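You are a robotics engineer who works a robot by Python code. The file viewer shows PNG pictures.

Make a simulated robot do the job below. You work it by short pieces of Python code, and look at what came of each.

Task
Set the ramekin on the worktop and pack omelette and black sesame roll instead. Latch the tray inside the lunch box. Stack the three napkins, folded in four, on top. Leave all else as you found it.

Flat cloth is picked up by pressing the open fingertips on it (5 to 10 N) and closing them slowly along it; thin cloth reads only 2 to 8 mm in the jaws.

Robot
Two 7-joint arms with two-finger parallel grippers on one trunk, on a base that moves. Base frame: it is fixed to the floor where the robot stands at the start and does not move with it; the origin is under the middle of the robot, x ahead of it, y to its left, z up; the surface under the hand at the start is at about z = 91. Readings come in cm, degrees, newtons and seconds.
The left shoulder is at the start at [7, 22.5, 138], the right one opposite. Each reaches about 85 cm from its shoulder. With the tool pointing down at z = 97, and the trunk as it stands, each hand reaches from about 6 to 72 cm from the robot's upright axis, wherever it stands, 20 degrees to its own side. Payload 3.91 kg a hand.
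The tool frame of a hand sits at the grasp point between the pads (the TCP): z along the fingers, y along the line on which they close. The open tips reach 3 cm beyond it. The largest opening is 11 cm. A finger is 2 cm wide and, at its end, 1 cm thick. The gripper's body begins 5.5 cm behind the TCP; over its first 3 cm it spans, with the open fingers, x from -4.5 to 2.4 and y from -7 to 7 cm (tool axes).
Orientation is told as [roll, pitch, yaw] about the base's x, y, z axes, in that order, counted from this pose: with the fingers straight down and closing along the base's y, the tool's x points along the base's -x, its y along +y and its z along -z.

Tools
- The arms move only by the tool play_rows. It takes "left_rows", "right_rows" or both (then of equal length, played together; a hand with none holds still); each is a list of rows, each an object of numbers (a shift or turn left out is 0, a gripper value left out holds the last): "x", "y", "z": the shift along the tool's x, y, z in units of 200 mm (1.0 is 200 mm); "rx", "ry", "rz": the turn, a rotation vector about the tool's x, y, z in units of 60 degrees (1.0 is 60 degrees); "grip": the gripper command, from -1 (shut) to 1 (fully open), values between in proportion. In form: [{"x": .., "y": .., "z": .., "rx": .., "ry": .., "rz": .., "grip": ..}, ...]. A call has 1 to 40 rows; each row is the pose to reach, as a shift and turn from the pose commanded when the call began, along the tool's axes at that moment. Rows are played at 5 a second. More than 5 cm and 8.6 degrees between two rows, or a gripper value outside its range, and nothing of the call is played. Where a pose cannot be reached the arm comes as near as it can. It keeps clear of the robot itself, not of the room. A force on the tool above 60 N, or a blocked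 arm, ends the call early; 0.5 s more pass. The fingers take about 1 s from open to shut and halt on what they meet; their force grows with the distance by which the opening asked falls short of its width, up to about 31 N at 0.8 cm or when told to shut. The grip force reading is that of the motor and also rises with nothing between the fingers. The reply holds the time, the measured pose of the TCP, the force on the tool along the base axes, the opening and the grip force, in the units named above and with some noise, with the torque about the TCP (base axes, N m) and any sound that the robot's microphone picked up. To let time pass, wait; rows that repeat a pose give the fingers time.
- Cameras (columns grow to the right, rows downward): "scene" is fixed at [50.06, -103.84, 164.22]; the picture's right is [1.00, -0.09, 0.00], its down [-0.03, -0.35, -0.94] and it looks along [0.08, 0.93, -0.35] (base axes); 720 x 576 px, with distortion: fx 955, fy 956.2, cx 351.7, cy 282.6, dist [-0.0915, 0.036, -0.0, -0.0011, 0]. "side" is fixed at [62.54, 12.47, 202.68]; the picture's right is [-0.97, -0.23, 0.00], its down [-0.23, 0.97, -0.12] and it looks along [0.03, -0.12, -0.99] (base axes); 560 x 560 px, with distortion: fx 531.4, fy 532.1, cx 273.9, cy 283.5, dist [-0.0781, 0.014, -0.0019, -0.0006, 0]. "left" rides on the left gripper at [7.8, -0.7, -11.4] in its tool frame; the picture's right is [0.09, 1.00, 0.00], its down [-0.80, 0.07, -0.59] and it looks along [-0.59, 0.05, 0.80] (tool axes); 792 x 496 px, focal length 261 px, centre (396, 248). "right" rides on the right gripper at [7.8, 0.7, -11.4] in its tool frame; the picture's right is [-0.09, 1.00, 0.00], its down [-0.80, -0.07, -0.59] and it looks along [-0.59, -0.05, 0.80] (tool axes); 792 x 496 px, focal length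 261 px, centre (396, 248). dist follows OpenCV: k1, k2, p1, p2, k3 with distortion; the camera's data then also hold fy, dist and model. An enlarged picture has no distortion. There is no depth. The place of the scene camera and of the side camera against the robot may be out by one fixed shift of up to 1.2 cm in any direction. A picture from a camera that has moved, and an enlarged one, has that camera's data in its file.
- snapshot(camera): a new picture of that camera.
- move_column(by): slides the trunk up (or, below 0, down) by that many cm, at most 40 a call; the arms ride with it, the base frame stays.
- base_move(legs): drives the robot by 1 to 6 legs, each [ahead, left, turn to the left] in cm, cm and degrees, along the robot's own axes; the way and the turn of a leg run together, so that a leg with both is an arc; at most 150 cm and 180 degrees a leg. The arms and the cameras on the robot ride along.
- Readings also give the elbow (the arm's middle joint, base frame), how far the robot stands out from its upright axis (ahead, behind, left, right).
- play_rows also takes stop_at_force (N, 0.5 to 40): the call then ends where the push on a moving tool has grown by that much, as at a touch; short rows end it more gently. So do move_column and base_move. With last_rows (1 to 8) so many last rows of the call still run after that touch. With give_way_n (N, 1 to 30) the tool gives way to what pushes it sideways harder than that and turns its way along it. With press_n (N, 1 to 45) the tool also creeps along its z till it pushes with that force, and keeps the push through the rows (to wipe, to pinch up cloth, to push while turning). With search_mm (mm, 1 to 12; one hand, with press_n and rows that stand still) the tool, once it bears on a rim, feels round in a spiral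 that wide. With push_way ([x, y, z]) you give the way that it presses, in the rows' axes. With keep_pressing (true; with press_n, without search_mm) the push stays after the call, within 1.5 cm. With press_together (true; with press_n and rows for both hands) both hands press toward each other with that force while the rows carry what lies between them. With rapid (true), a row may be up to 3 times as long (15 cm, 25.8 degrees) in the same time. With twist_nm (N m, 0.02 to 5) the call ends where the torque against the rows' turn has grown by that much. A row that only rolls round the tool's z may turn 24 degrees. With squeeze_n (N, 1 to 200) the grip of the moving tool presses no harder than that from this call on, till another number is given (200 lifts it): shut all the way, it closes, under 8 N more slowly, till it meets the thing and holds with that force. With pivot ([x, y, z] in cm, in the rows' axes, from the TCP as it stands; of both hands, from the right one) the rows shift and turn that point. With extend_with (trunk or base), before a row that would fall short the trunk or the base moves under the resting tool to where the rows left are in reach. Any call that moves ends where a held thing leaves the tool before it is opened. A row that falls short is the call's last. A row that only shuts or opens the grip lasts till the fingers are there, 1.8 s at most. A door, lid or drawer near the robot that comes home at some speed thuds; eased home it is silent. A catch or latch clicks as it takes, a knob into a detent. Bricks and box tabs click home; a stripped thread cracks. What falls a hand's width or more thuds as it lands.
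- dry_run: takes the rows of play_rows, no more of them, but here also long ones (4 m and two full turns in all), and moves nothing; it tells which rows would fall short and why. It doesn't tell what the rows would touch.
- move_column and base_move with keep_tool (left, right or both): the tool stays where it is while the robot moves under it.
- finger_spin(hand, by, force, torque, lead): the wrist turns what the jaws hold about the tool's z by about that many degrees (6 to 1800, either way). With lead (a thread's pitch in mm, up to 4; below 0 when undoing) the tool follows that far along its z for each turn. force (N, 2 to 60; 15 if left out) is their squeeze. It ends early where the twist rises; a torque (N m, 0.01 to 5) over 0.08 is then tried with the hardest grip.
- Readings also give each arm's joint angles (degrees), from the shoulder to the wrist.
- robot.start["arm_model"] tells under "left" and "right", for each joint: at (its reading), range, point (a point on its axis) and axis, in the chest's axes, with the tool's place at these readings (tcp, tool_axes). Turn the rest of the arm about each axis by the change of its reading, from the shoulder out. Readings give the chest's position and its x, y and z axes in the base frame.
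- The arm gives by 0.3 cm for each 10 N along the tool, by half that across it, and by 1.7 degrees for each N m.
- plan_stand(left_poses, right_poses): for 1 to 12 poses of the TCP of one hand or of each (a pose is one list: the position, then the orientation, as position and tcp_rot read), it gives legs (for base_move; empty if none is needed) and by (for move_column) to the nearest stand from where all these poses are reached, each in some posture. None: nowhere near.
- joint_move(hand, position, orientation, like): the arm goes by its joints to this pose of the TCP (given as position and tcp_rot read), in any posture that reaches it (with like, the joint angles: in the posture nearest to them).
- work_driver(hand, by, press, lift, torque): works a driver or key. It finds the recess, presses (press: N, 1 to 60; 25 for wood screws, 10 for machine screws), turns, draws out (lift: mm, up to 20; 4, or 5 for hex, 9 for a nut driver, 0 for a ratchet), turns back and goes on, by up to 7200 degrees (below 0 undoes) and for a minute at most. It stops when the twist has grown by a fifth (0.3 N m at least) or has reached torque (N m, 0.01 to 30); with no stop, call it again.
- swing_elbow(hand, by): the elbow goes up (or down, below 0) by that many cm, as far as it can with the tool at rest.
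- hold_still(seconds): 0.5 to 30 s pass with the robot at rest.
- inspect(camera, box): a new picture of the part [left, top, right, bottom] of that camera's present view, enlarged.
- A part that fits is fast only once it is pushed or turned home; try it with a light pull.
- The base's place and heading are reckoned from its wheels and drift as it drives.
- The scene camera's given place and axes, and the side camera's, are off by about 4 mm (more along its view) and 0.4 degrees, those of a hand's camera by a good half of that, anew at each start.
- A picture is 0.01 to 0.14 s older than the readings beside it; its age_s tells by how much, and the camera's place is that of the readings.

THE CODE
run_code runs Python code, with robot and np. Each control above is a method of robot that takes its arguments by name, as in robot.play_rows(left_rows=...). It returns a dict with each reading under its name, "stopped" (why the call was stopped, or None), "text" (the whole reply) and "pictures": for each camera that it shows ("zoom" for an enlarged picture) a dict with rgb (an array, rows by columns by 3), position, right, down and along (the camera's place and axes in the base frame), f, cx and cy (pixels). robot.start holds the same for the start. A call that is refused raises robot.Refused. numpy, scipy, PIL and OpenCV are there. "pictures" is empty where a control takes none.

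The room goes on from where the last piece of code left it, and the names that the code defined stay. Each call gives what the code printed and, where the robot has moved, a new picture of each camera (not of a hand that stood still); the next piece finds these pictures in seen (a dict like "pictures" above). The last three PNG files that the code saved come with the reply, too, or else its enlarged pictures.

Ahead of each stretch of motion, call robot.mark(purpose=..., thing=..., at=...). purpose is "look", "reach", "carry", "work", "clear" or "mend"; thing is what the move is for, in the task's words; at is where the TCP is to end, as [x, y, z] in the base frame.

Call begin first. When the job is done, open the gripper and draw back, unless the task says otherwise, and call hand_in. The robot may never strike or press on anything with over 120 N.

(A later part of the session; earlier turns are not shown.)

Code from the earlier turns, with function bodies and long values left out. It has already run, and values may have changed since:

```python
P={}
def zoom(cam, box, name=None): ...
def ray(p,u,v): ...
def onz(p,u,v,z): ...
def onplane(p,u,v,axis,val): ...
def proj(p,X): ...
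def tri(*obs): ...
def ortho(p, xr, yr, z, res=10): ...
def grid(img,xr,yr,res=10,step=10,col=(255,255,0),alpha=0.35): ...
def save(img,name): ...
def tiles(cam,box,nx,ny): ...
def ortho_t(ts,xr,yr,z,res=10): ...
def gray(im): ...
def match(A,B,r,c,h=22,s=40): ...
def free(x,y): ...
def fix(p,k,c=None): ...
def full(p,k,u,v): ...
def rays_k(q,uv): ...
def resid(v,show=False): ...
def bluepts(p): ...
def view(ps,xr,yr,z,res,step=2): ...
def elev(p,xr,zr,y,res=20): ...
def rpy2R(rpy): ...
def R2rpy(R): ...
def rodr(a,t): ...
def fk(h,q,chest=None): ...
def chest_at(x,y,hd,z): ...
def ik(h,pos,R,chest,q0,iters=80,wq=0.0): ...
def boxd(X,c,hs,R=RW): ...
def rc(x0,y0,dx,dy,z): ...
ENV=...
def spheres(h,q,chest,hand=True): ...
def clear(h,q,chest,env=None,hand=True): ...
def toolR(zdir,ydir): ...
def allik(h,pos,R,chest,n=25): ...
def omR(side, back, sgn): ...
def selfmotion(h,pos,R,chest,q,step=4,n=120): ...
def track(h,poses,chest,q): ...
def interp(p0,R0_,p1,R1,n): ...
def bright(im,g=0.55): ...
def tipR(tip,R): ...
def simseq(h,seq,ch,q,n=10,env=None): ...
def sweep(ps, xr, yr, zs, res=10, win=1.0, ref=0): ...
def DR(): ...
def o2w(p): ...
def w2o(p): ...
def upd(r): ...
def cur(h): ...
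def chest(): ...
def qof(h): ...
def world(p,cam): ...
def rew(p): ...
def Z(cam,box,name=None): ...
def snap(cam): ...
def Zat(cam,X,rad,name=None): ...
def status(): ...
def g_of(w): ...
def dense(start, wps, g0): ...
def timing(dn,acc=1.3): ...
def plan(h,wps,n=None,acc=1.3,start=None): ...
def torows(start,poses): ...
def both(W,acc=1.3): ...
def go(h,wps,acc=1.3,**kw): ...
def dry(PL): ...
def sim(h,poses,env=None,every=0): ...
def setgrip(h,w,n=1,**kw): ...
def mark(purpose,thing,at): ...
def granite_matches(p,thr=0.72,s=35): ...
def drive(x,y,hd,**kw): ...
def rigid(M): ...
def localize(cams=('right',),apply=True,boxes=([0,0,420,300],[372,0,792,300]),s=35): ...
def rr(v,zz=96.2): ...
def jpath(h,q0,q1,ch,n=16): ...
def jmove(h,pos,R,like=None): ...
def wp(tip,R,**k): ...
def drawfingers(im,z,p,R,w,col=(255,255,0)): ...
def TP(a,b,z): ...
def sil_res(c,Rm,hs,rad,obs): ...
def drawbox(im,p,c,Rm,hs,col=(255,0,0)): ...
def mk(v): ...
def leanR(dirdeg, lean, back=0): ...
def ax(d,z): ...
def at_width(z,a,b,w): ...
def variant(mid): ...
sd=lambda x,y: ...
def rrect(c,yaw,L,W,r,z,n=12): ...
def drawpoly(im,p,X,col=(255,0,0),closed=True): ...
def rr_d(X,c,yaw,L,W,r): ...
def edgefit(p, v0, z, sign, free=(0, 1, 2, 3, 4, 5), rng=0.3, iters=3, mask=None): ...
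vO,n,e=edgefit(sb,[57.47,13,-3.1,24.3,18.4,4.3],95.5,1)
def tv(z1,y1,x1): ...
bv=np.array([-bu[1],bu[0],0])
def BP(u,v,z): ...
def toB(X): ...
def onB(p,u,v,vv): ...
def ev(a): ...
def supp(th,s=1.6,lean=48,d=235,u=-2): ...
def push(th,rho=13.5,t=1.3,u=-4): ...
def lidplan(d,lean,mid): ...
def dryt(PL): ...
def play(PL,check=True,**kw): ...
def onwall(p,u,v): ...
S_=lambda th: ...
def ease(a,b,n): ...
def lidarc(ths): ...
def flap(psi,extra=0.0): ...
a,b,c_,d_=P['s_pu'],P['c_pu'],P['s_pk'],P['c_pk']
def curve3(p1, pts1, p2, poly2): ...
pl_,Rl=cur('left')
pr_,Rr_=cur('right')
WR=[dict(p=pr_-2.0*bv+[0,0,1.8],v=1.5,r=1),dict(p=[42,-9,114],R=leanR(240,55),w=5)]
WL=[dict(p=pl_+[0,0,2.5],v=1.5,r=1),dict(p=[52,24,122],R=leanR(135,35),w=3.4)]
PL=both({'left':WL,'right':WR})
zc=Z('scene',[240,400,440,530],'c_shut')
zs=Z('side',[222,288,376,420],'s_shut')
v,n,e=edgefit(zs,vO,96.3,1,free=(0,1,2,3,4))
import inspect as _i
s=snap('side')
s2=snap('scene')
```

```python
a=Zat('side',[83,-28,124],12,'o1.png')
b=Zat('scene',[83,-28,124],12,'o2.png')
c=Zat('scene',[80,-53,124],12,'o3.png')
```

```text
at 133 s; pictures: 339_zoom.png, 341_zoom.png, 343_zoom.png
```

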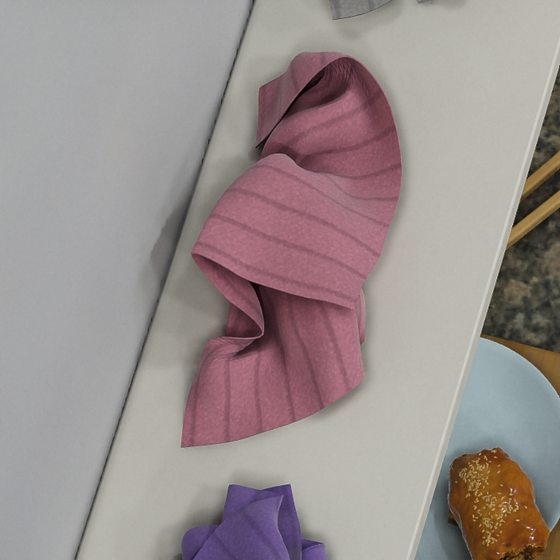

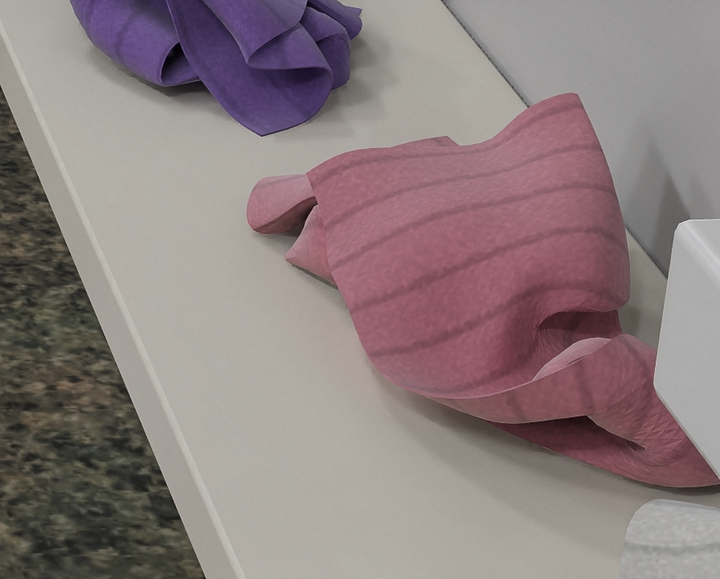

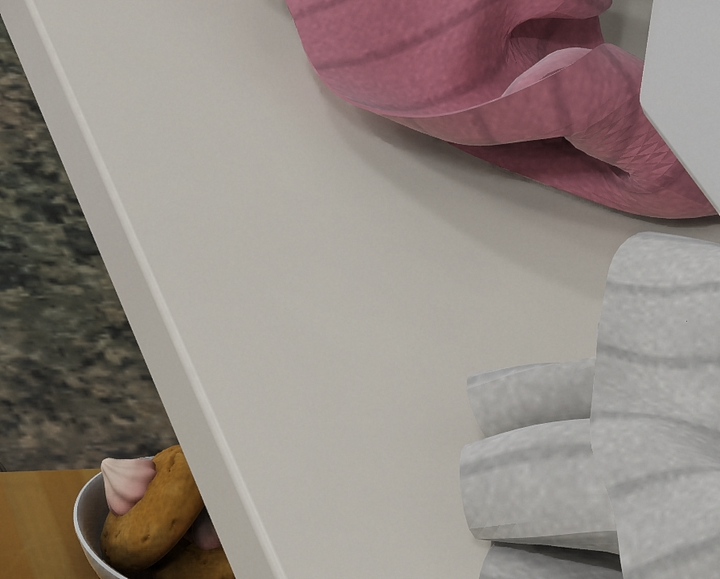

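```python
mark('reach','pink napkin',[54,-31,121])
r=drive(-2.5,-40,-2.0)
status()
print(localize(('left','right')))
status()
```

```text
drive [ -5.74 -41.65   0.  ] None time: 136.6 | chest axes: [[0.9984, -0.0568, -0.003], [0.0568, 0.9984, 0.001], [0.0029, -0.0012, 1.0]]
left pos [ 53.3  -32.2  120.79] rpy [ -0.7 -35.3 -59.4] w 3.28 ff 0.1 F [1.8, 2.4, 2.2] q [112, 49, -110, 104, -47, 13, 95] elb [ 26.   3. 145.]
right pos [ 35.35 -61.03 113.76] rpy [  0.4 -55.   44.8] w 4.84 ff 0.0 F [0.0, 1.0, 0.7] q [-25, 42, 25, 138, -65, -10, 57] elb [ -6. -83. 118.]
base [-3.27, -39.93, -3.2] chest z 138.04 t 136.6 stopped None
left 232 192 rot -0.02 shift [ 0.08 -0.24] at [ 59. -66.] rms 0.041 scale 1.0026
right 251 111 rot 0.05 shift [0.3  0.23] at [ 42. -18.] rms 0.071 scale 1.0014
D [ 0.04 -0.07  0.41]
None
left pos [ 53.42 -32.42 120.79] rpy [ -0.7 -35.3 -59.5] w 3.28 ff 0.1 F [1.8, 2.4, 2.2] q [112, 49, -110, 104, -47, 13, 95] elb [ 26.   2. 145.]
right pos [ 35.45 -61.24 113.76] rpy [  0.4 -55.   44.7] w 4.84 ff 0.0 F [0.0, 1.0, 0.7] q [-25, 42, 25, 138, -65, -10, 57] elb [ -5. -83. 118.]
base [-3.27, -39.93, -3.2] chest z 138.04 t 136.6 stopped None
at 137 s; pictures: scene, right, left, side
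```

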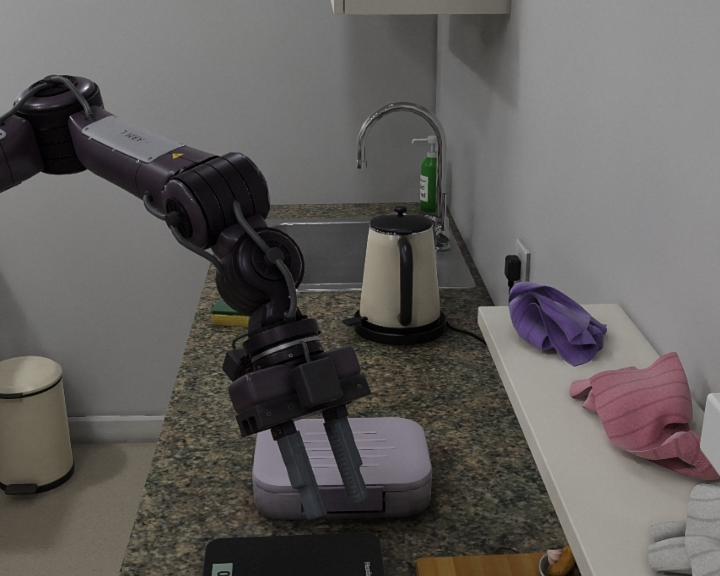

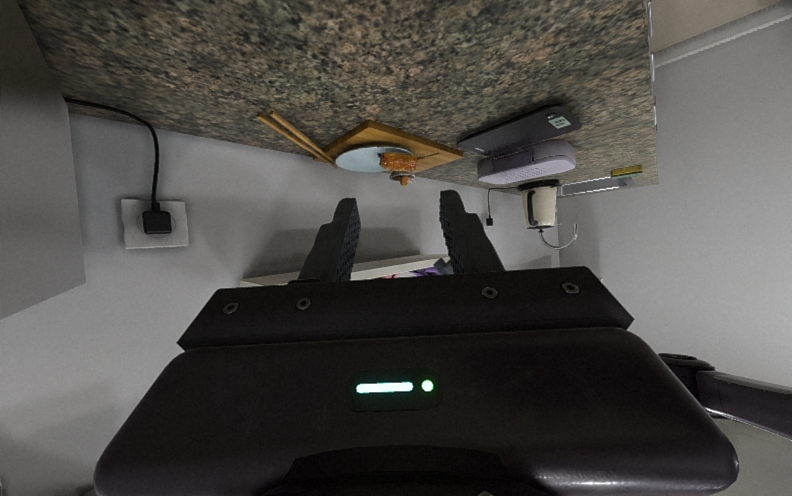

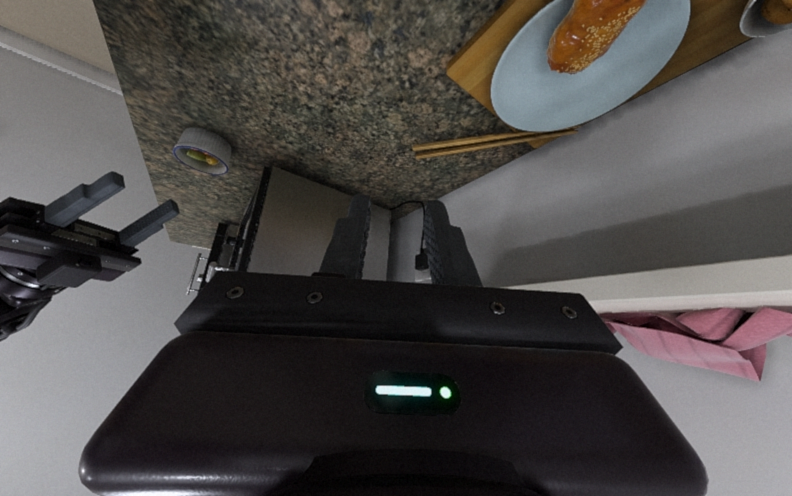

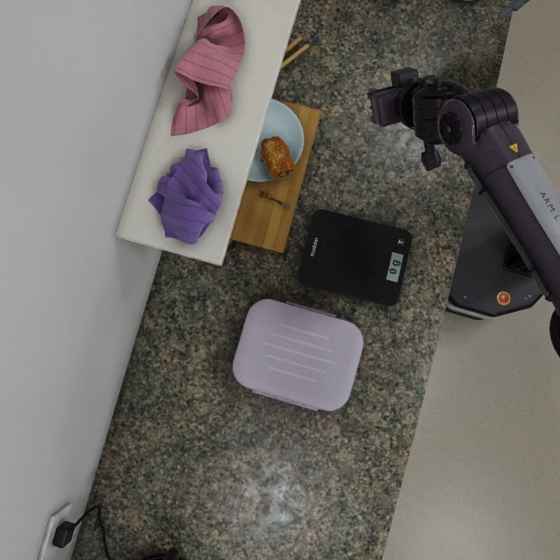

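```python
def sideR(yaw,pitch,cam=+1):
    # fingers toward yaw, pitched down; closing axis in the vertical plane; camera to the left (+1) or right (-1)
    y_,p_=np.radians(yaw),np.radians(pitch)
    z=np.array([np.cos(p_)*np.cos(y_),np.cos(p_)*np.sin(y_),-np.sin(p_)])
    x=cam*np.array([-np.sin(y_),np.cos(y_),0])
    return np.stack([x,np.cross(z,x),z],1)
RA=sideR(-30,30,+1)
Ap=np.array([78.69,-24.5,125.1])
tipA=Ap+2.6*np.array([0.707,-0.707,0])
hd=np.array([np.cos(np.radians(-30)),np.sin(np.radians(-30)),0])
pre=tipA-8*hd+[0,0,0.5]
print(cur('left')[1].round(2)); print(leanR(90,45).round(2))
PL={'left':plan('left',[wp(pre,RA,w=3.4,v=3.5),wp(tipA,RA,w=3.4,v=1.5)])}
print(type(PL['left']),len(PL['left']))
print(dryt(PL))
print(PL['left'][0] if not isinstance(PL['left'],dict) else PL['left'].keys())
```

```text
[[-0.41  0.87  0.28]
 [ 0.7   0.5  -0.5 ]
 [-0.58 -0.01 -0.82]]
[[ 0.    1.   -0.  ]
 [ 0.71 -0.   -0.71]
 [-0.71  0.   -0.71]]
<class 'list'> 16
every row is in reach
(array([ 53.94, -32.09, 120.97]), array([[-0.38,  0.87,  0.3 ],
       [ 0.72,  0.49, -0.5 ],
       [-0.58,  0.02, -0.82]]), np.float64(-0.38181818181818183))
at 137 s; pictures: scene, side
```

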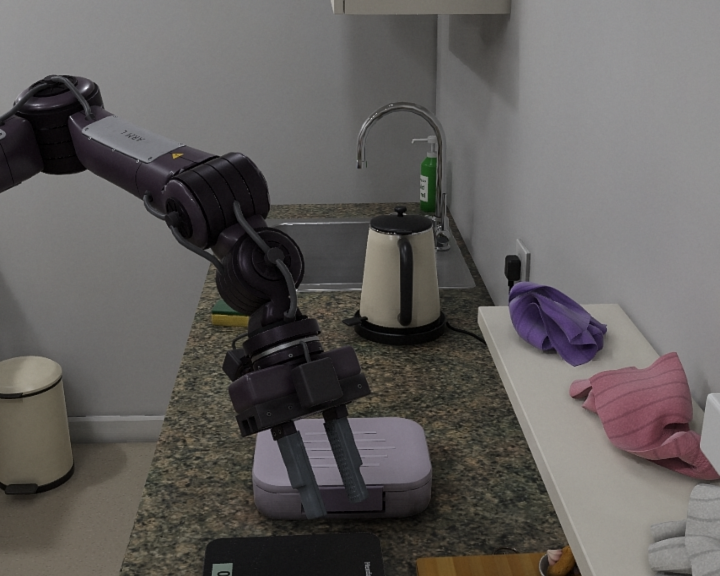

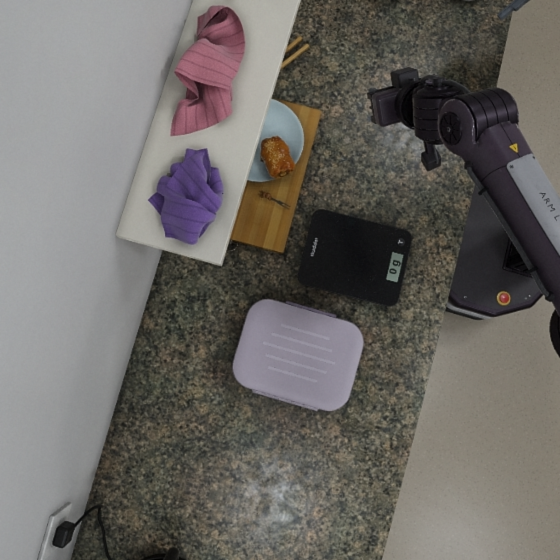

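```python
pre=tipA-7*hd+[0,0,0.6]
pre0=tipA-14*hd+[0,0,1.5]
PL={'left':plan('left',[wp(pre0,sideR(-33,33,1),w=3.4,v=3.5,r=4),wp(pre,RA,w=3.4,v=2.5)])}
print(len(PL['left']))
print(sim('left',PL['left'],every=4))
print(dryt(PL))
```

```text
15
0 [ 53.8 -32.  121. ] [ 112.   49. -111.  104.  -47.   13.   93.] 0.0 (14.2, 'shelf', 'body')
4 [ 58.  -27.3 123.4] [ 117.   52. -115.  102.  -44.    8.   67.] 0.0 (13.6, 'shelf', 'body')
8 [ 62.7 -22.  126.2] [ 120.   57. -120.   98.  -35.    5.   36.] 0.0 (14.5, 'shelf', 'body')
12 [ 69.9 -20.1 127.6] [ 116.   52. -123.   86.  -20.    6.   15.] 0.0 (9.4, 'shelf', 'body')
sim left 15 rows; end q [ 113.   48. -122.   81.  -18.    5.   17.] maxerr 0.02 clear (7.1, 'shelf', 'body', 14)
[ 112.82   47.59 -121.7    81.08  -17.88    5.28   16.88]
every row is in reach
at 137 s; pictures: scene, side
```

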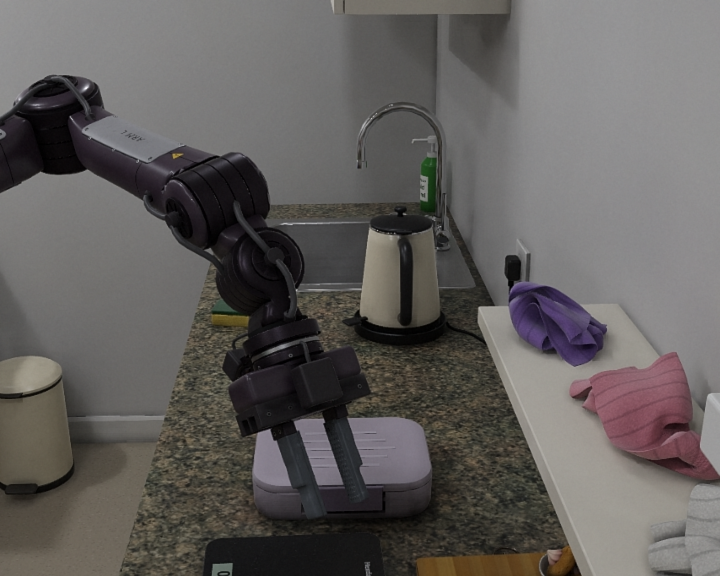

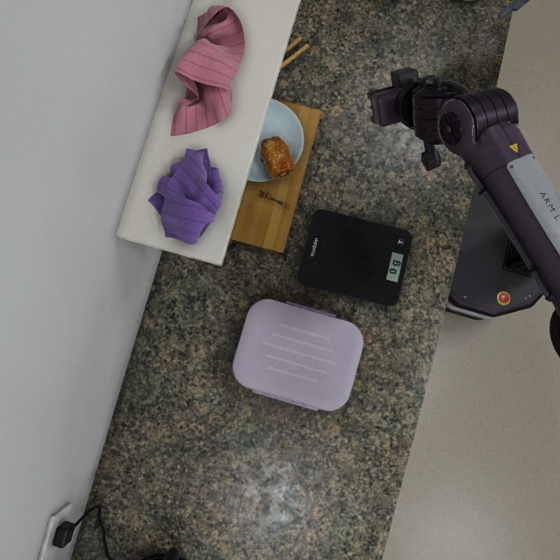

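```python
mark('reach','pink napkin',list(tipR(tipA,RA)))
r=play(PL); status()
a=Zat('left',Ap,7,'o1.png'); b=Zat('scene',Ap+[-2,0,0],9,'o2.png'); c=Zat('side',Ap+[-2,0,0],9,'o3.png')
```

```text
Traceback (most recent call last):
  File "code99", line 1, in <module>
    mark('reach','pink napkin',list(tipR(tipA,RA)))
    ~~~~^^^^^^^^^^^^^^^^^^^^^^^^^^^^^^^^^^^^^^^^^^^
  File "code24", line 101, in mark
    def mark(purpose,thing,at): robot.mark(purpose=purpose,thing=thing,at=[round(float(a),1) for a in w2o(at)])
                                                                                                      ~~~^^^^
  File "code24", line 5, in w2o
    def w2o(p): return DR().T@(np.array(p,float)-[D[0],D[1],0])
                               ~~~~~~~~^^^^^^^^^
ValueError: setting an array element with a sequence. The requested array has an inhomogeneous shape after 2 dimensions. The detected shape was (2, 3) + inhomogeneous part.
at 137 s; pictures: none, as the robot has not moved
```

```python
def tcp(tip,R): return np.array(tip,float)-3*R[:,2]
mark('reach','pink napkin',tcp(tipA,RA))
r=play(PL); status()
a=Zat('left',Ap,7,'o1.png'); b=Zat('scene',Ap+[-2,0,0],9,'o2.png'); c=Zat('side',Ap+[-2,0,0],9,'o3.png')
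```

```text
left pos [ 72.19 -21.46 127.15] rpy [  60.     0.  -120.1] w 3.28 ff 0.0 F [-0.9, 0.5, 1.3] q [113, 48, -121, 81, -18, 5, 16] elb [ 26.   2. 145.]
right pos [ 35.46 -61.1  113.78] rpy [  0.3 -55.   44.8] w 4.84 ff 0.0 F [1.6, -1.1, 1.0] q [-25, 42, 25, 138, -65, -10, 57] elb [ -6. -83. 118.]
base [-3.27, -39.93, -3.1] chest z 138.02 t 140.1 stopped None
at 140 s; pictures: scene, left, side, 357_zoom.png, 359_zoom.png, 361_zoom.png
```

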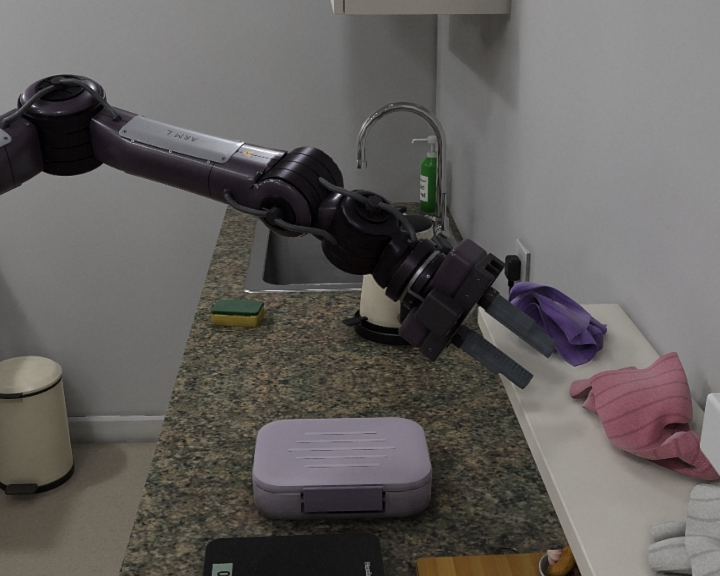

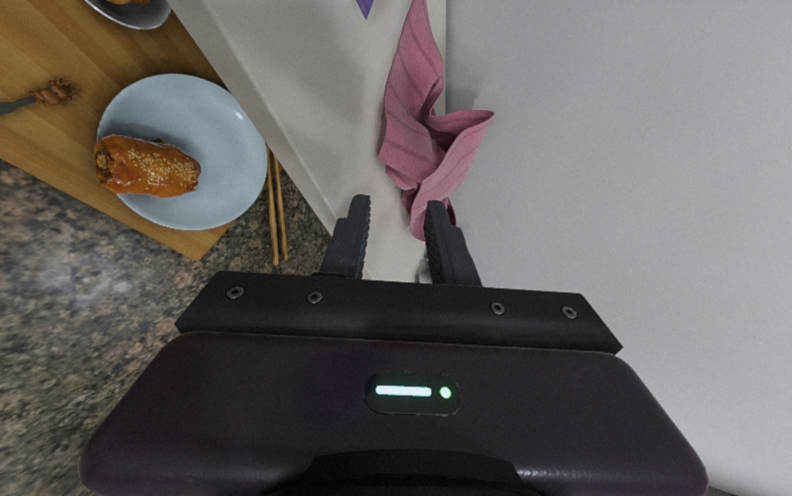

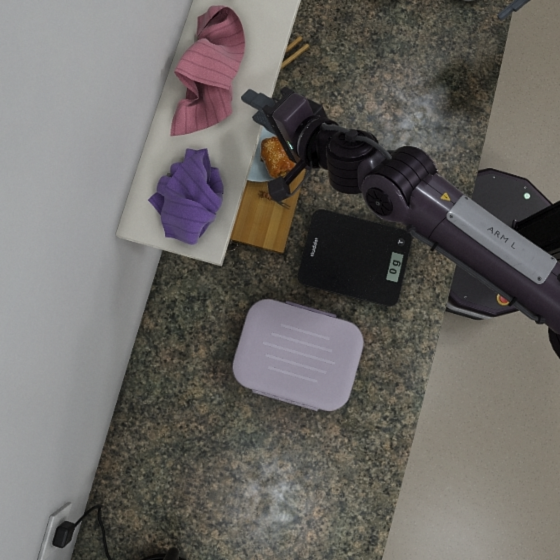

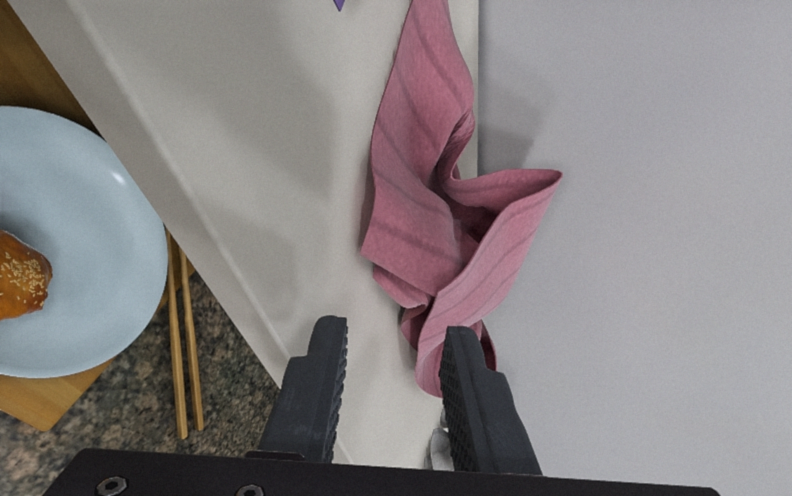

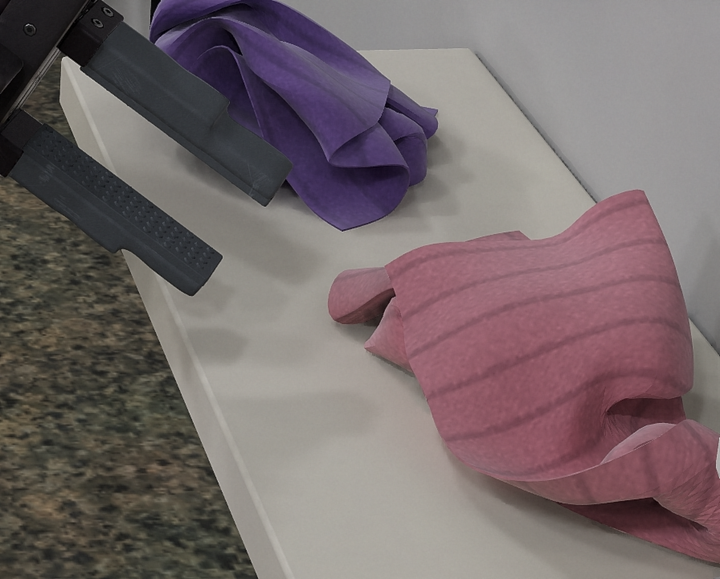

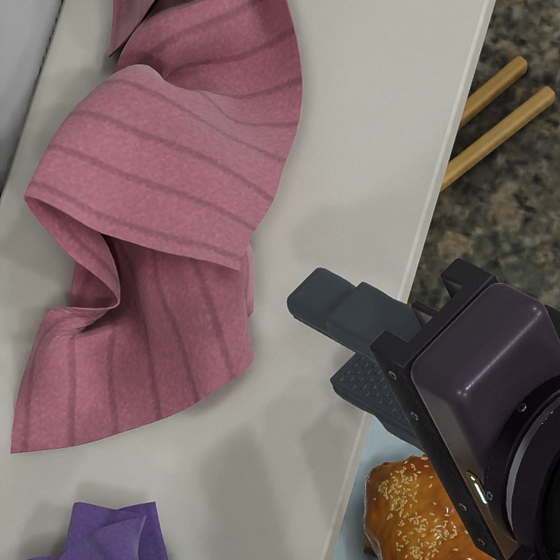

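```python
print(tri((a,437,293),(b,386,267),(c,239,271)))
print(tri((b,386,267),(c,239,271)))
print('apex',tri((a,562,173),(b,640,190),(c,25,197)))
print('low hump',tri((a,362,250),(c,253,362)), tri((a,362,250),(b,330,305),(c,253,362)))
print('low2',tri((a,373,275),(c,254,310)))
z=Zat('left',Ap+[0.5,-0.5,-0.3],3.5)
im=bright(z['rgb']) if True else z['rgb']
im=np.ascontiguousarray(z['rgb']).copy()
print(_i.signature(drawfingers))
o=drawfingers(im,z,tcp(tipA,RA),RA,3.4)
save(im if o is None else o,'o1.png')
im=np.ascontiguousarray(b['rgb']).copy(); o=drawfingers(im,b,tcp(tipA,RA),RA,3.4); save(im if o is None else o,'o2.png')
im=np.ascontiguousarray(c['rgb']).copy(); o=drawfingers(im,c,tcp(tipA,RA),RA,3.4); save(im if o is None else o,'o3.png')
```

```text
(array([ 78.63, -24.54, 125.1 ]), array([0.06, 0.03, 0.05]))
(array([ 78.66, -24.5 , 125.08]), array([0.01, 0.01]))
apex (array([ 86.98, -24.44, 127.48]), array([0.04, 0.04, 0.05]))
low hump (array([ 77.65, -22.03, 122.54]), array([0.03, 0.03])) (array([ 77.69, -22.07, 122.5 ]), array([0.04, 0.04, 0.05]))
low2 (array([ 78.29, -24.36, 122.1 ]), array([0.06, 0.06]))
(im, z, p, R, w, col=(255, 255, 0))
at 140 s; pictures: o1.png, o2.png, o3.png
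```

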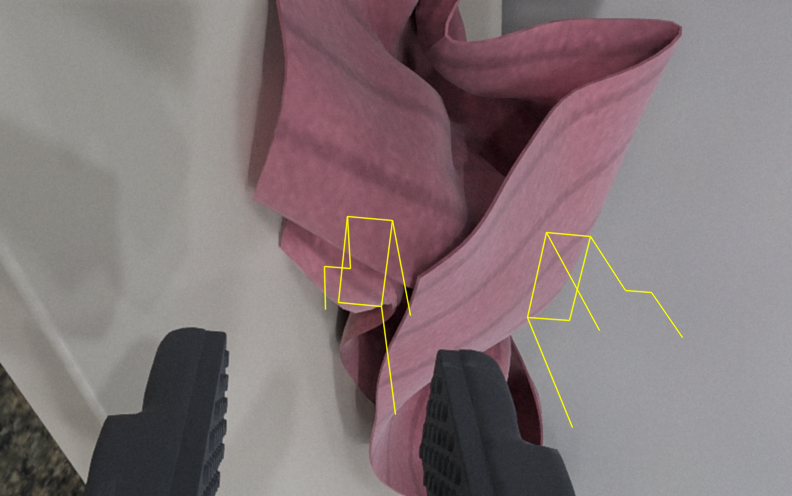

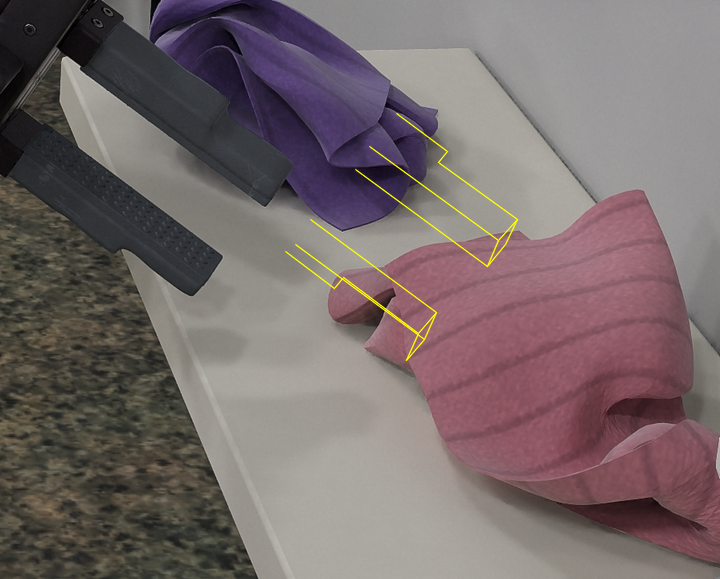

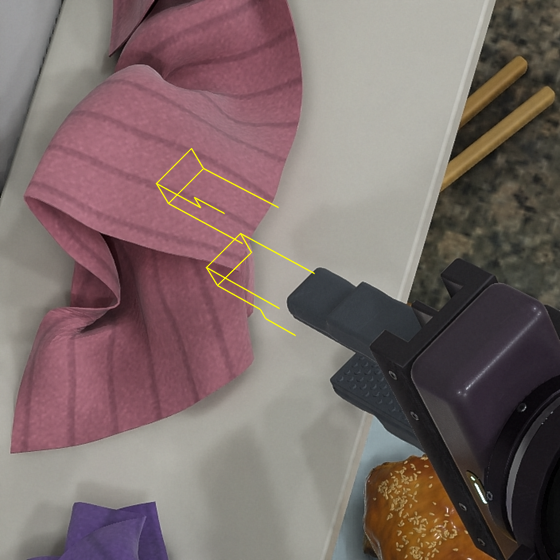

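```python
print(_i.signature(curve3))
def epi(p1,uv,p2,poly):
    # point on polyline poly (in p2) that best matches pixel uv of p1
    best=None
    poly=np.array(poly,float)
    for i in range(len(poly)-1):
        for t in np.linspace(0,1,21):
            q=poly[i]*(1-t)+poly[i+1]*t
            X,e=tri((p1,*uv),(p2,*q))
            if best is None or e.max()<best[1]: best=(X,e.max(),q)
    return best
for uv in [(248,243),(262,218),(277,190),(292,150)]:
    print(uv,epi(c,uv,b,[(386,267),(397,295),(402,330),(412,370),(432,415),(450,450)]))
for uv in [(200,262),(150,249),(100,232)]:
    print(uv,epi(c,uv,b,[(386,267),(400,254),(430,244),(480,240),(540,239),(570,225),(600,200)]))
```

```text
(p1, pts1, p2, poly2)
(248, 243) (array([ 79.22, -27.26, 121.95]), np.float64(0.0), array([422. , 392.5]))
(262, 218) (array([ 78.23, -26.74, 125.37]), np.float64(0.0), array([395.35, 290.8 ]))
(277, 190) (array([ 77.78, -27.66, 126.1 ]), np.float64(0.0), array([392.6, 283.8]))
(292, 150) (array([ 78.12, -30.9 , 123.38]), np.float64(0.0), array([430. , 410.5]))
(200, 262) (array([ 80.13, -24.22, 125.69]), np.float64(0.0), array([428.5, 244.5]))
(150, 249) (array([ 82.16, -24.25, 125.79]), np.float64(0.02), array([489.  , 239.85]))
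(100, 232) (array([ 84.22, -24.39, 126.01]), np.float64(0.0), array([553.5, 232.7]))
at 140 s; pictures: none, as the robot has not moved
```

```python
for uv in [(248,243),(262,218),(277,190),(292,150),(300,100)]:
    print(uv,epi(c,uv,z,[(418,277),(405,303),(388,340),(378,375),(372,420),(370,455),(378,478),(400,495)]))
```

```text
(248, 243) (array([ 78.7 , -26.02, 124.5 ]), np.float64(0.0), array([399.9, 314.1]))
(262, 218) (array([ 78.5 , -27.42, 124.02]), np.float64(0.0), array([384., 354.]))
(277, 190) (array([ 78.24, -28.9 , 123.72]), np.float64(0.01), array([375.3 , 395.25]))
(292, 150) (array([ 78.13, -30.92, 123.35]), np.float64(0.0), array([371. , 437.5]))
(300, 100) (array([ 78.39, -33.32, 123.02]), np.float64(0.0), array([375.6, 471.1]))
at 140 s; pictures: none, as the robot has not moved
```

```python
RA2=RA@rodr(np.array([0,0,np.radians(15)]))
print(RA2[:,0].round(2))
tipA=np.array([80.7,-26.1,125.3])
PL={'left':plan('left',[wp(tipA-4*hd,RA2,w=3.0,v=1.5,r=1),wp(tipA,RA2,w=3.0,v=1.0)])}
print(len(PL['left'])); sim('left',PL['left'])
r=play(PL); status()
a=Zat('left',Ap+[1,-1,0],4.5,'o1.png'); b=Zat('scene',Ap,7,'o2.png'); c=Zat('side',Ap,7,'o3.png')
```

```text
Traceback (most recent call last):
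  File "code104", line 1, in <module>
    RA2=RA@rodr(np.array([0,0,np.radians(15)]))
           ~~~~^^^^^^^^^^^^^^^^^^^^^^^^^^^^^^^^
TypeError: rodr() missing 1 required positional argument: 't'
at 140 s; pictures: none, as the robot has not moved
```

```python
from scipy.spatial.transform import Rotation as Rot
def rot(ax,deg):
    ax=np.array(ax,float); return Rot.from_rotvec(ax/np.linalg.norm(ax)*np.radians(deg)).as_matrix()
RA2=RA@rot([0,0,1],15)
assert RA2[2,0]>0.15
tipA=np.array([80.7,-26.1,125.3])
PL={'left':plan('left',[wp(tipA-4*hd,RA2,w=3.0,v=1.5,r=1),wp(tipA,RA2,w=3.0,v=1.0)])}
print(len(PL['left'])); sim('left',PL['left'])
r=play(PL); status()
a=Zat('left',Ap+[1,-1,0],4.5,'o1.png'); b=Zat('scene',Ap,7,'o2.png'); c=Zat('side',Ap,7,'o3.png')
```

```text
7
sim left 7 rows; end q [ 108.   33. -123.   62.  -14.   12.    6.] maxerr 0.0 clear (1.8, 'shelf', 'body', 6)
left pos [ 78.43 -24.79 126.84] rpy [  59.1   12.8 -127.4] w 2.98 ff 0.1 F [-0.5, 3.1, 0.5] q [108, 33, -122, 62, -15, 11, 6] elb [ 31.  -4. 145.]
right pos [ 35.48 -61.15 113.77] rpy [  0.3 -55.   44.8] w 4.84 ff 0.0 F [0.4, -1.4, 2.6] q [-25, 42, 25, 138, -65, -10, 57] elb [ -6. -83. 118.]
base [-3.27, -39.93, -3.1] chest z 138.02 t 142.0 stopped None
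at 142 s; pictures: scene, left, side, 368_zoom.png, 370_zoom.png, 372_zoom.png
```

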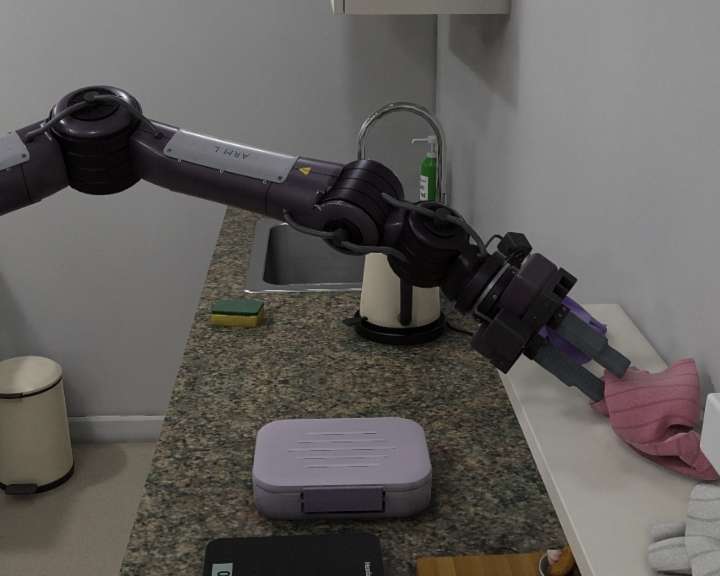

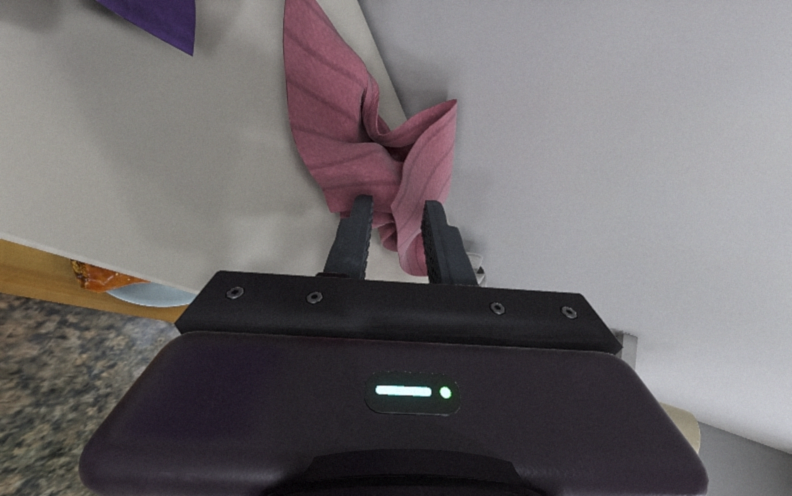

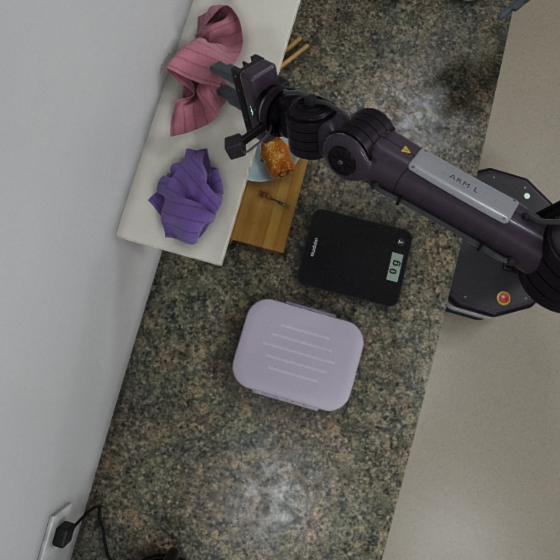

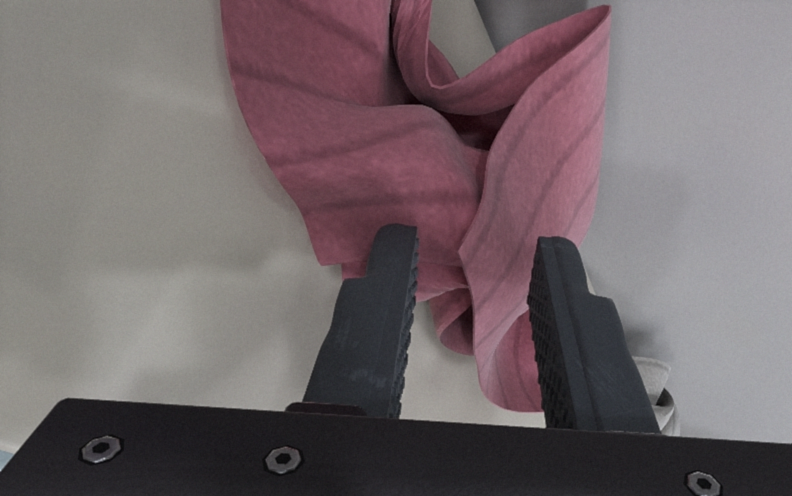

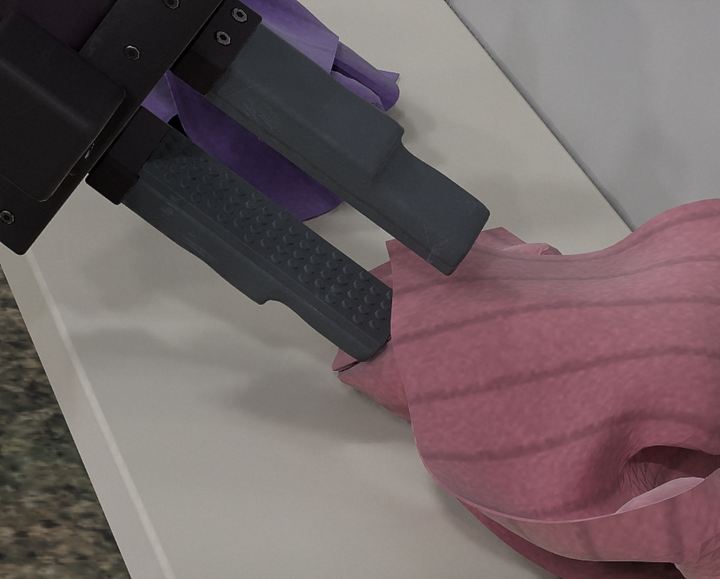

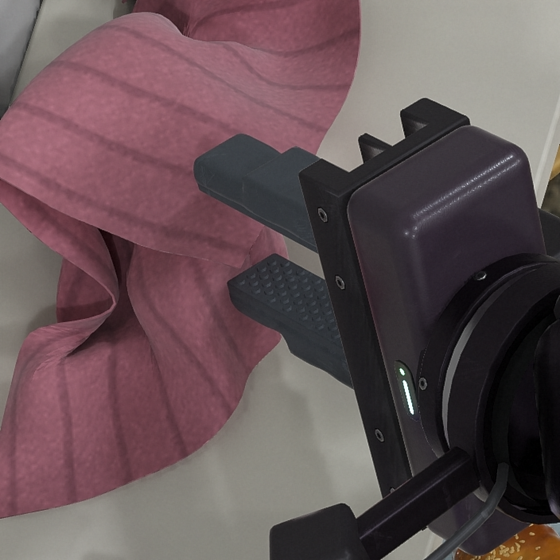

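```python
X,e=tri((a,459,253),(b,386,240)); print(X,e)
print(tri((a,459,253),(b,386,240),(c,246,261)))
p,R=cur('left'); print('tool',R.T@(X-p))
for uv in [(470,286),(474,330),(477,370)]:
    Y=epi(a,uv,c,[(246,261),(262,225),(290,190),(322,150),(345,105),(358,60)]); print(Y[0],Y[1],R.T@(Y[0]-p))
for uv in [(480,208),(487,160),(510,115)]:
    Y=epi(a,uv,c,[(246,261),(200,258),(150,247),(100,229),(50,203)]); print(Y[0],Y[1],R.T@(Y[0]-p))
```

```text
[ 80.03 -24.32 125.91] [0.01 0.01]
(array([ 80.01, -24.39, 125.92]), array([0.07, 0.02, 0.07]))
tool [ 1.11 -0.53  1.47]
[ 79.86 -25.72 125.63] 0.0 [-0.14 -0.16  2.08]
[ 79.33 -27.47 125.17] 0.01 [-1.91  0.11  2.67]
[ 78.77 -29.55 124.55] 0.0 [-3.99  0.39  3.45]
[ 81.2  -24.16 126.1 ] 0.01 [ 1.97 -0.1   2.18]
[ 82.81 -24.39 125.57] 0.01 [2.63 0.03 3.75]
[ 84.37 -24.54 125.61] 0.0 [3.44 0.59 4.97]
at 142 s; pictures: none, as the robot has not moved
```

```python
p,R=cur('left')
tip0=p+3*R[:,2]
tip1=tip0+1.6*hd+0.7*R[:,0]+[0,0,-0.1]
PL={'left':plan('left',[wp(tip1,RA2,w=2.0,v=0.7)])}
r=play(PL)
r=setgrip('left',0,n=2); status()
a=Zat('left',tip1,4.5,'o1.png'); b=Zat('scene',tip1,7,'o2.png')
```

```text
left pos [ 80.31 -25.   126.93] rpy [  59.1   12.9 -128. ] w 0.22 ff 10.3 F [-0.3, 2.5, 1.1] q [105, 29, -121, 54, -15, 15, 5] elb [ 32.  -6. 144.]
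right pos [ 35.48 -61.15 113.76] rpy [  0.3 -55.   44.8] w 4.84 ff 0.0 F [0.2, -1.1, 2.7] q [-25, 42, 25, 138, -65, -10, 57] elb [ -6. -83. 118.]
base [-3.27, -39.93, -3.1] chest z 138.02 t 148.6 stopped None
at 149 s; pictures: scene, left, side, 379_zoom.png, 381_zoom.png
```

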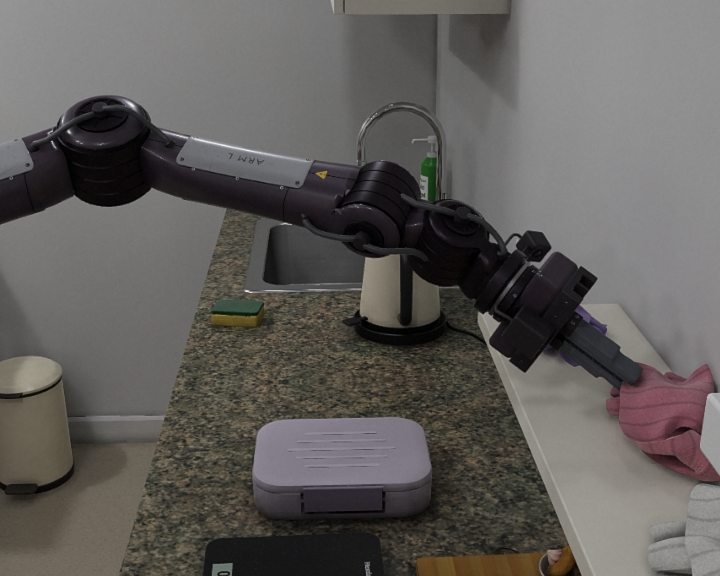

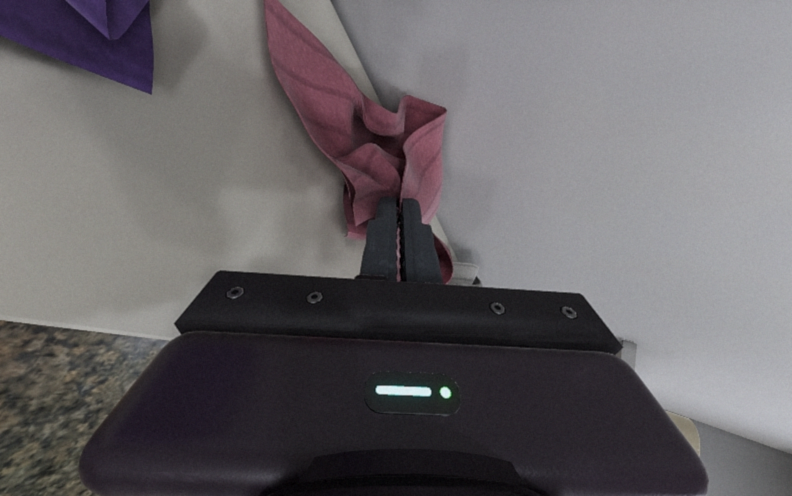

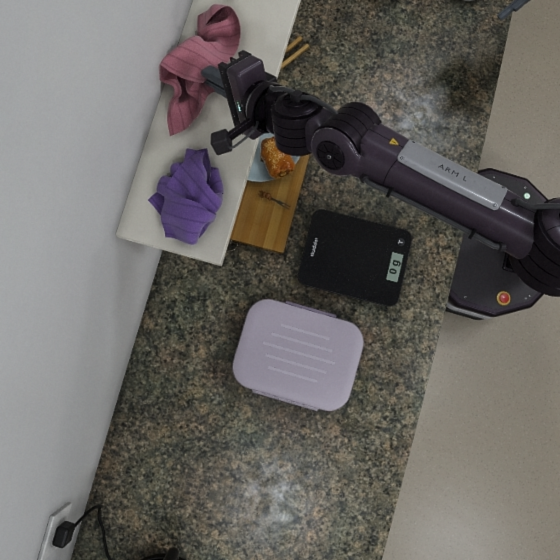

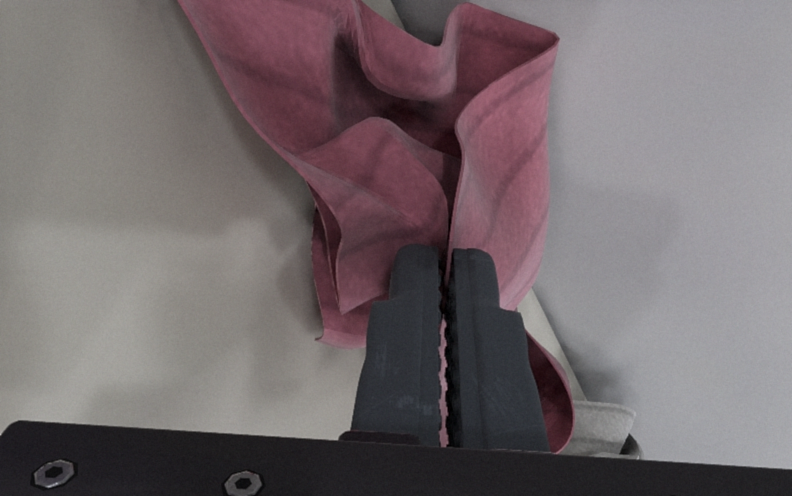

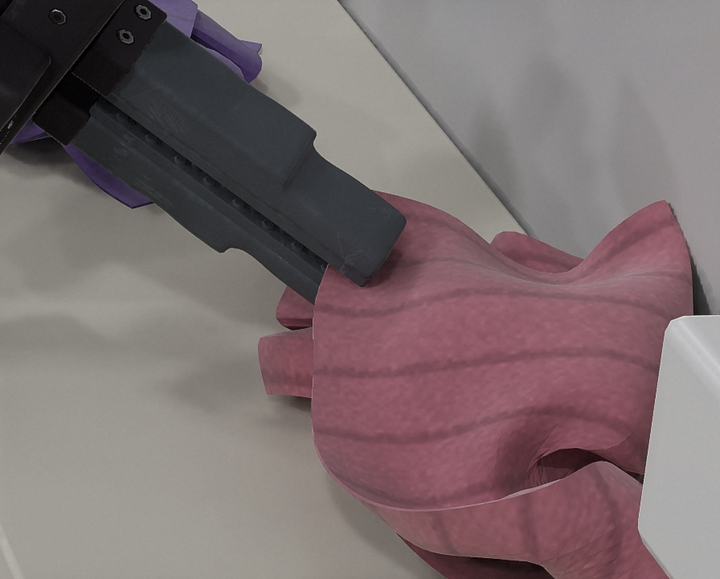

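```python
RH=leanR(90,22)
tipH=np.array([46,-33,139.])
Rm=Rot.from_matrix(np.stack([RA2,RH]))
from scipy.spatial.transform import Slerp
def slerp(R0,R1,t): return Slerp([0,1],Rot.from_matrix(np.stack([R0,R1])))(t).as_matrix()
W=[wp([78,-26.5,137],slerp(RA2,RH,0.15),v=2.5,r=5),wp([66,-29,143],slerp(RA2,RH,0.5),v=3,r=6),wp(tipH,RH,v=2.5)]
PL={'left':plan('left',W,acc=0.8)}
print(len(PL['left'])); sim('left',PL['left'],every=5); print(dryt(PL))
```

```text
20
0 [ 80.  -25.  127.6] [ 106.   29. -121.   55.  -16.   15.    6.] 0.0 (2.3, 'shelf', 'body')
5 [ 75.7 -25.5 137.8] [ 121.   29. -120.   59.  -36.   22.   15.] 0.0 (14.2, 'wall', 'body')
10 [ 64.1 -28.1 144.5] [ 135.   25. -118.   63.  -65.   37.   31.] 0.0 (21.8, 'wall', 'body')
15 [ 52.2 -30.6 143. ] [ 138.   30. -110.   78.  -80.   45.   49.] 0.0 (30.4, 'wall', 'body')
sim left 20 rows; end q [ 137.   34. -105.   87.  -84.   50.   62.] maxerr 0.01 clear (2.3, 'shelf', 'body', 0)
every row is in reach
at 149 s; pictures: scene, side
```

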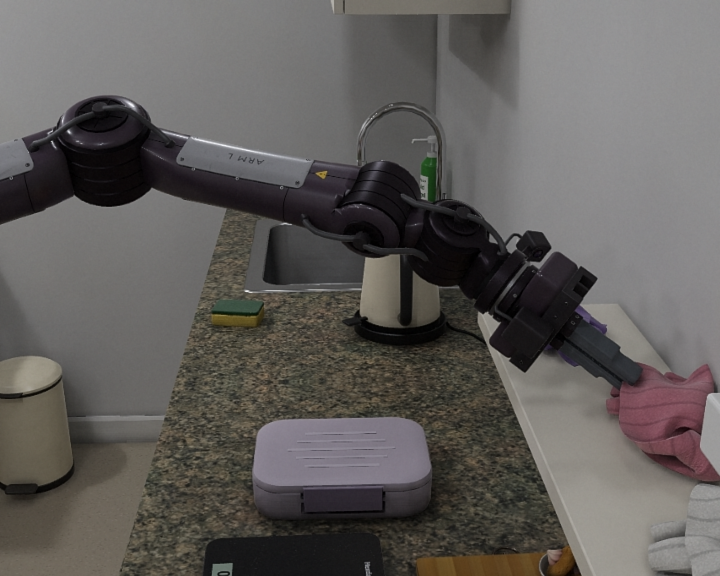

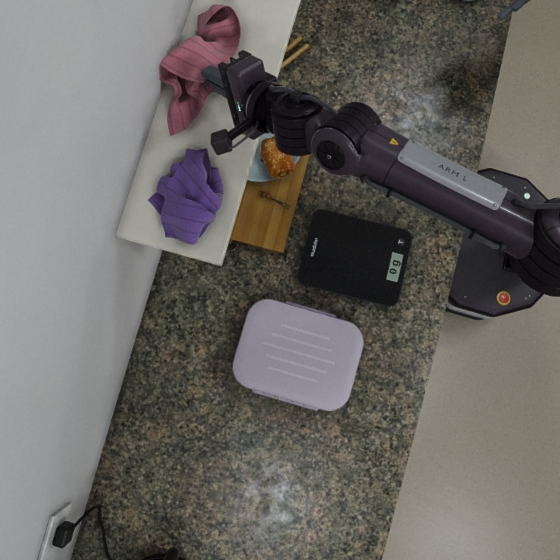

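```python
mark('carry','pink napkin',tcp(tipH,RH))
r=play(PL); status()
```

```text
left pos [ 45.95 -32.08 141.64] rpy [  0.2 -21.9 -89.9] w 0.22 ff 10.8 F [0.8, 2.1, 1.3] q [144, 33, -116, 91, -72, 55, 68] elb [ 22.  -4. 159.]
right pos [ 35.47 -61.18 113.76] rpy [  0.3 -55.   44.8] w 4.84 ff 0.0 F [0.9, -0.6, 0.2] q [-25, 42, 24, 138, -65, -10, 56] elb [ -5. -83. 118.]
base [-3.27, -39.93, -3.1] chest z 138.11 t 153.2 stopped None
at 153 s; pictures: scene, left, side
```

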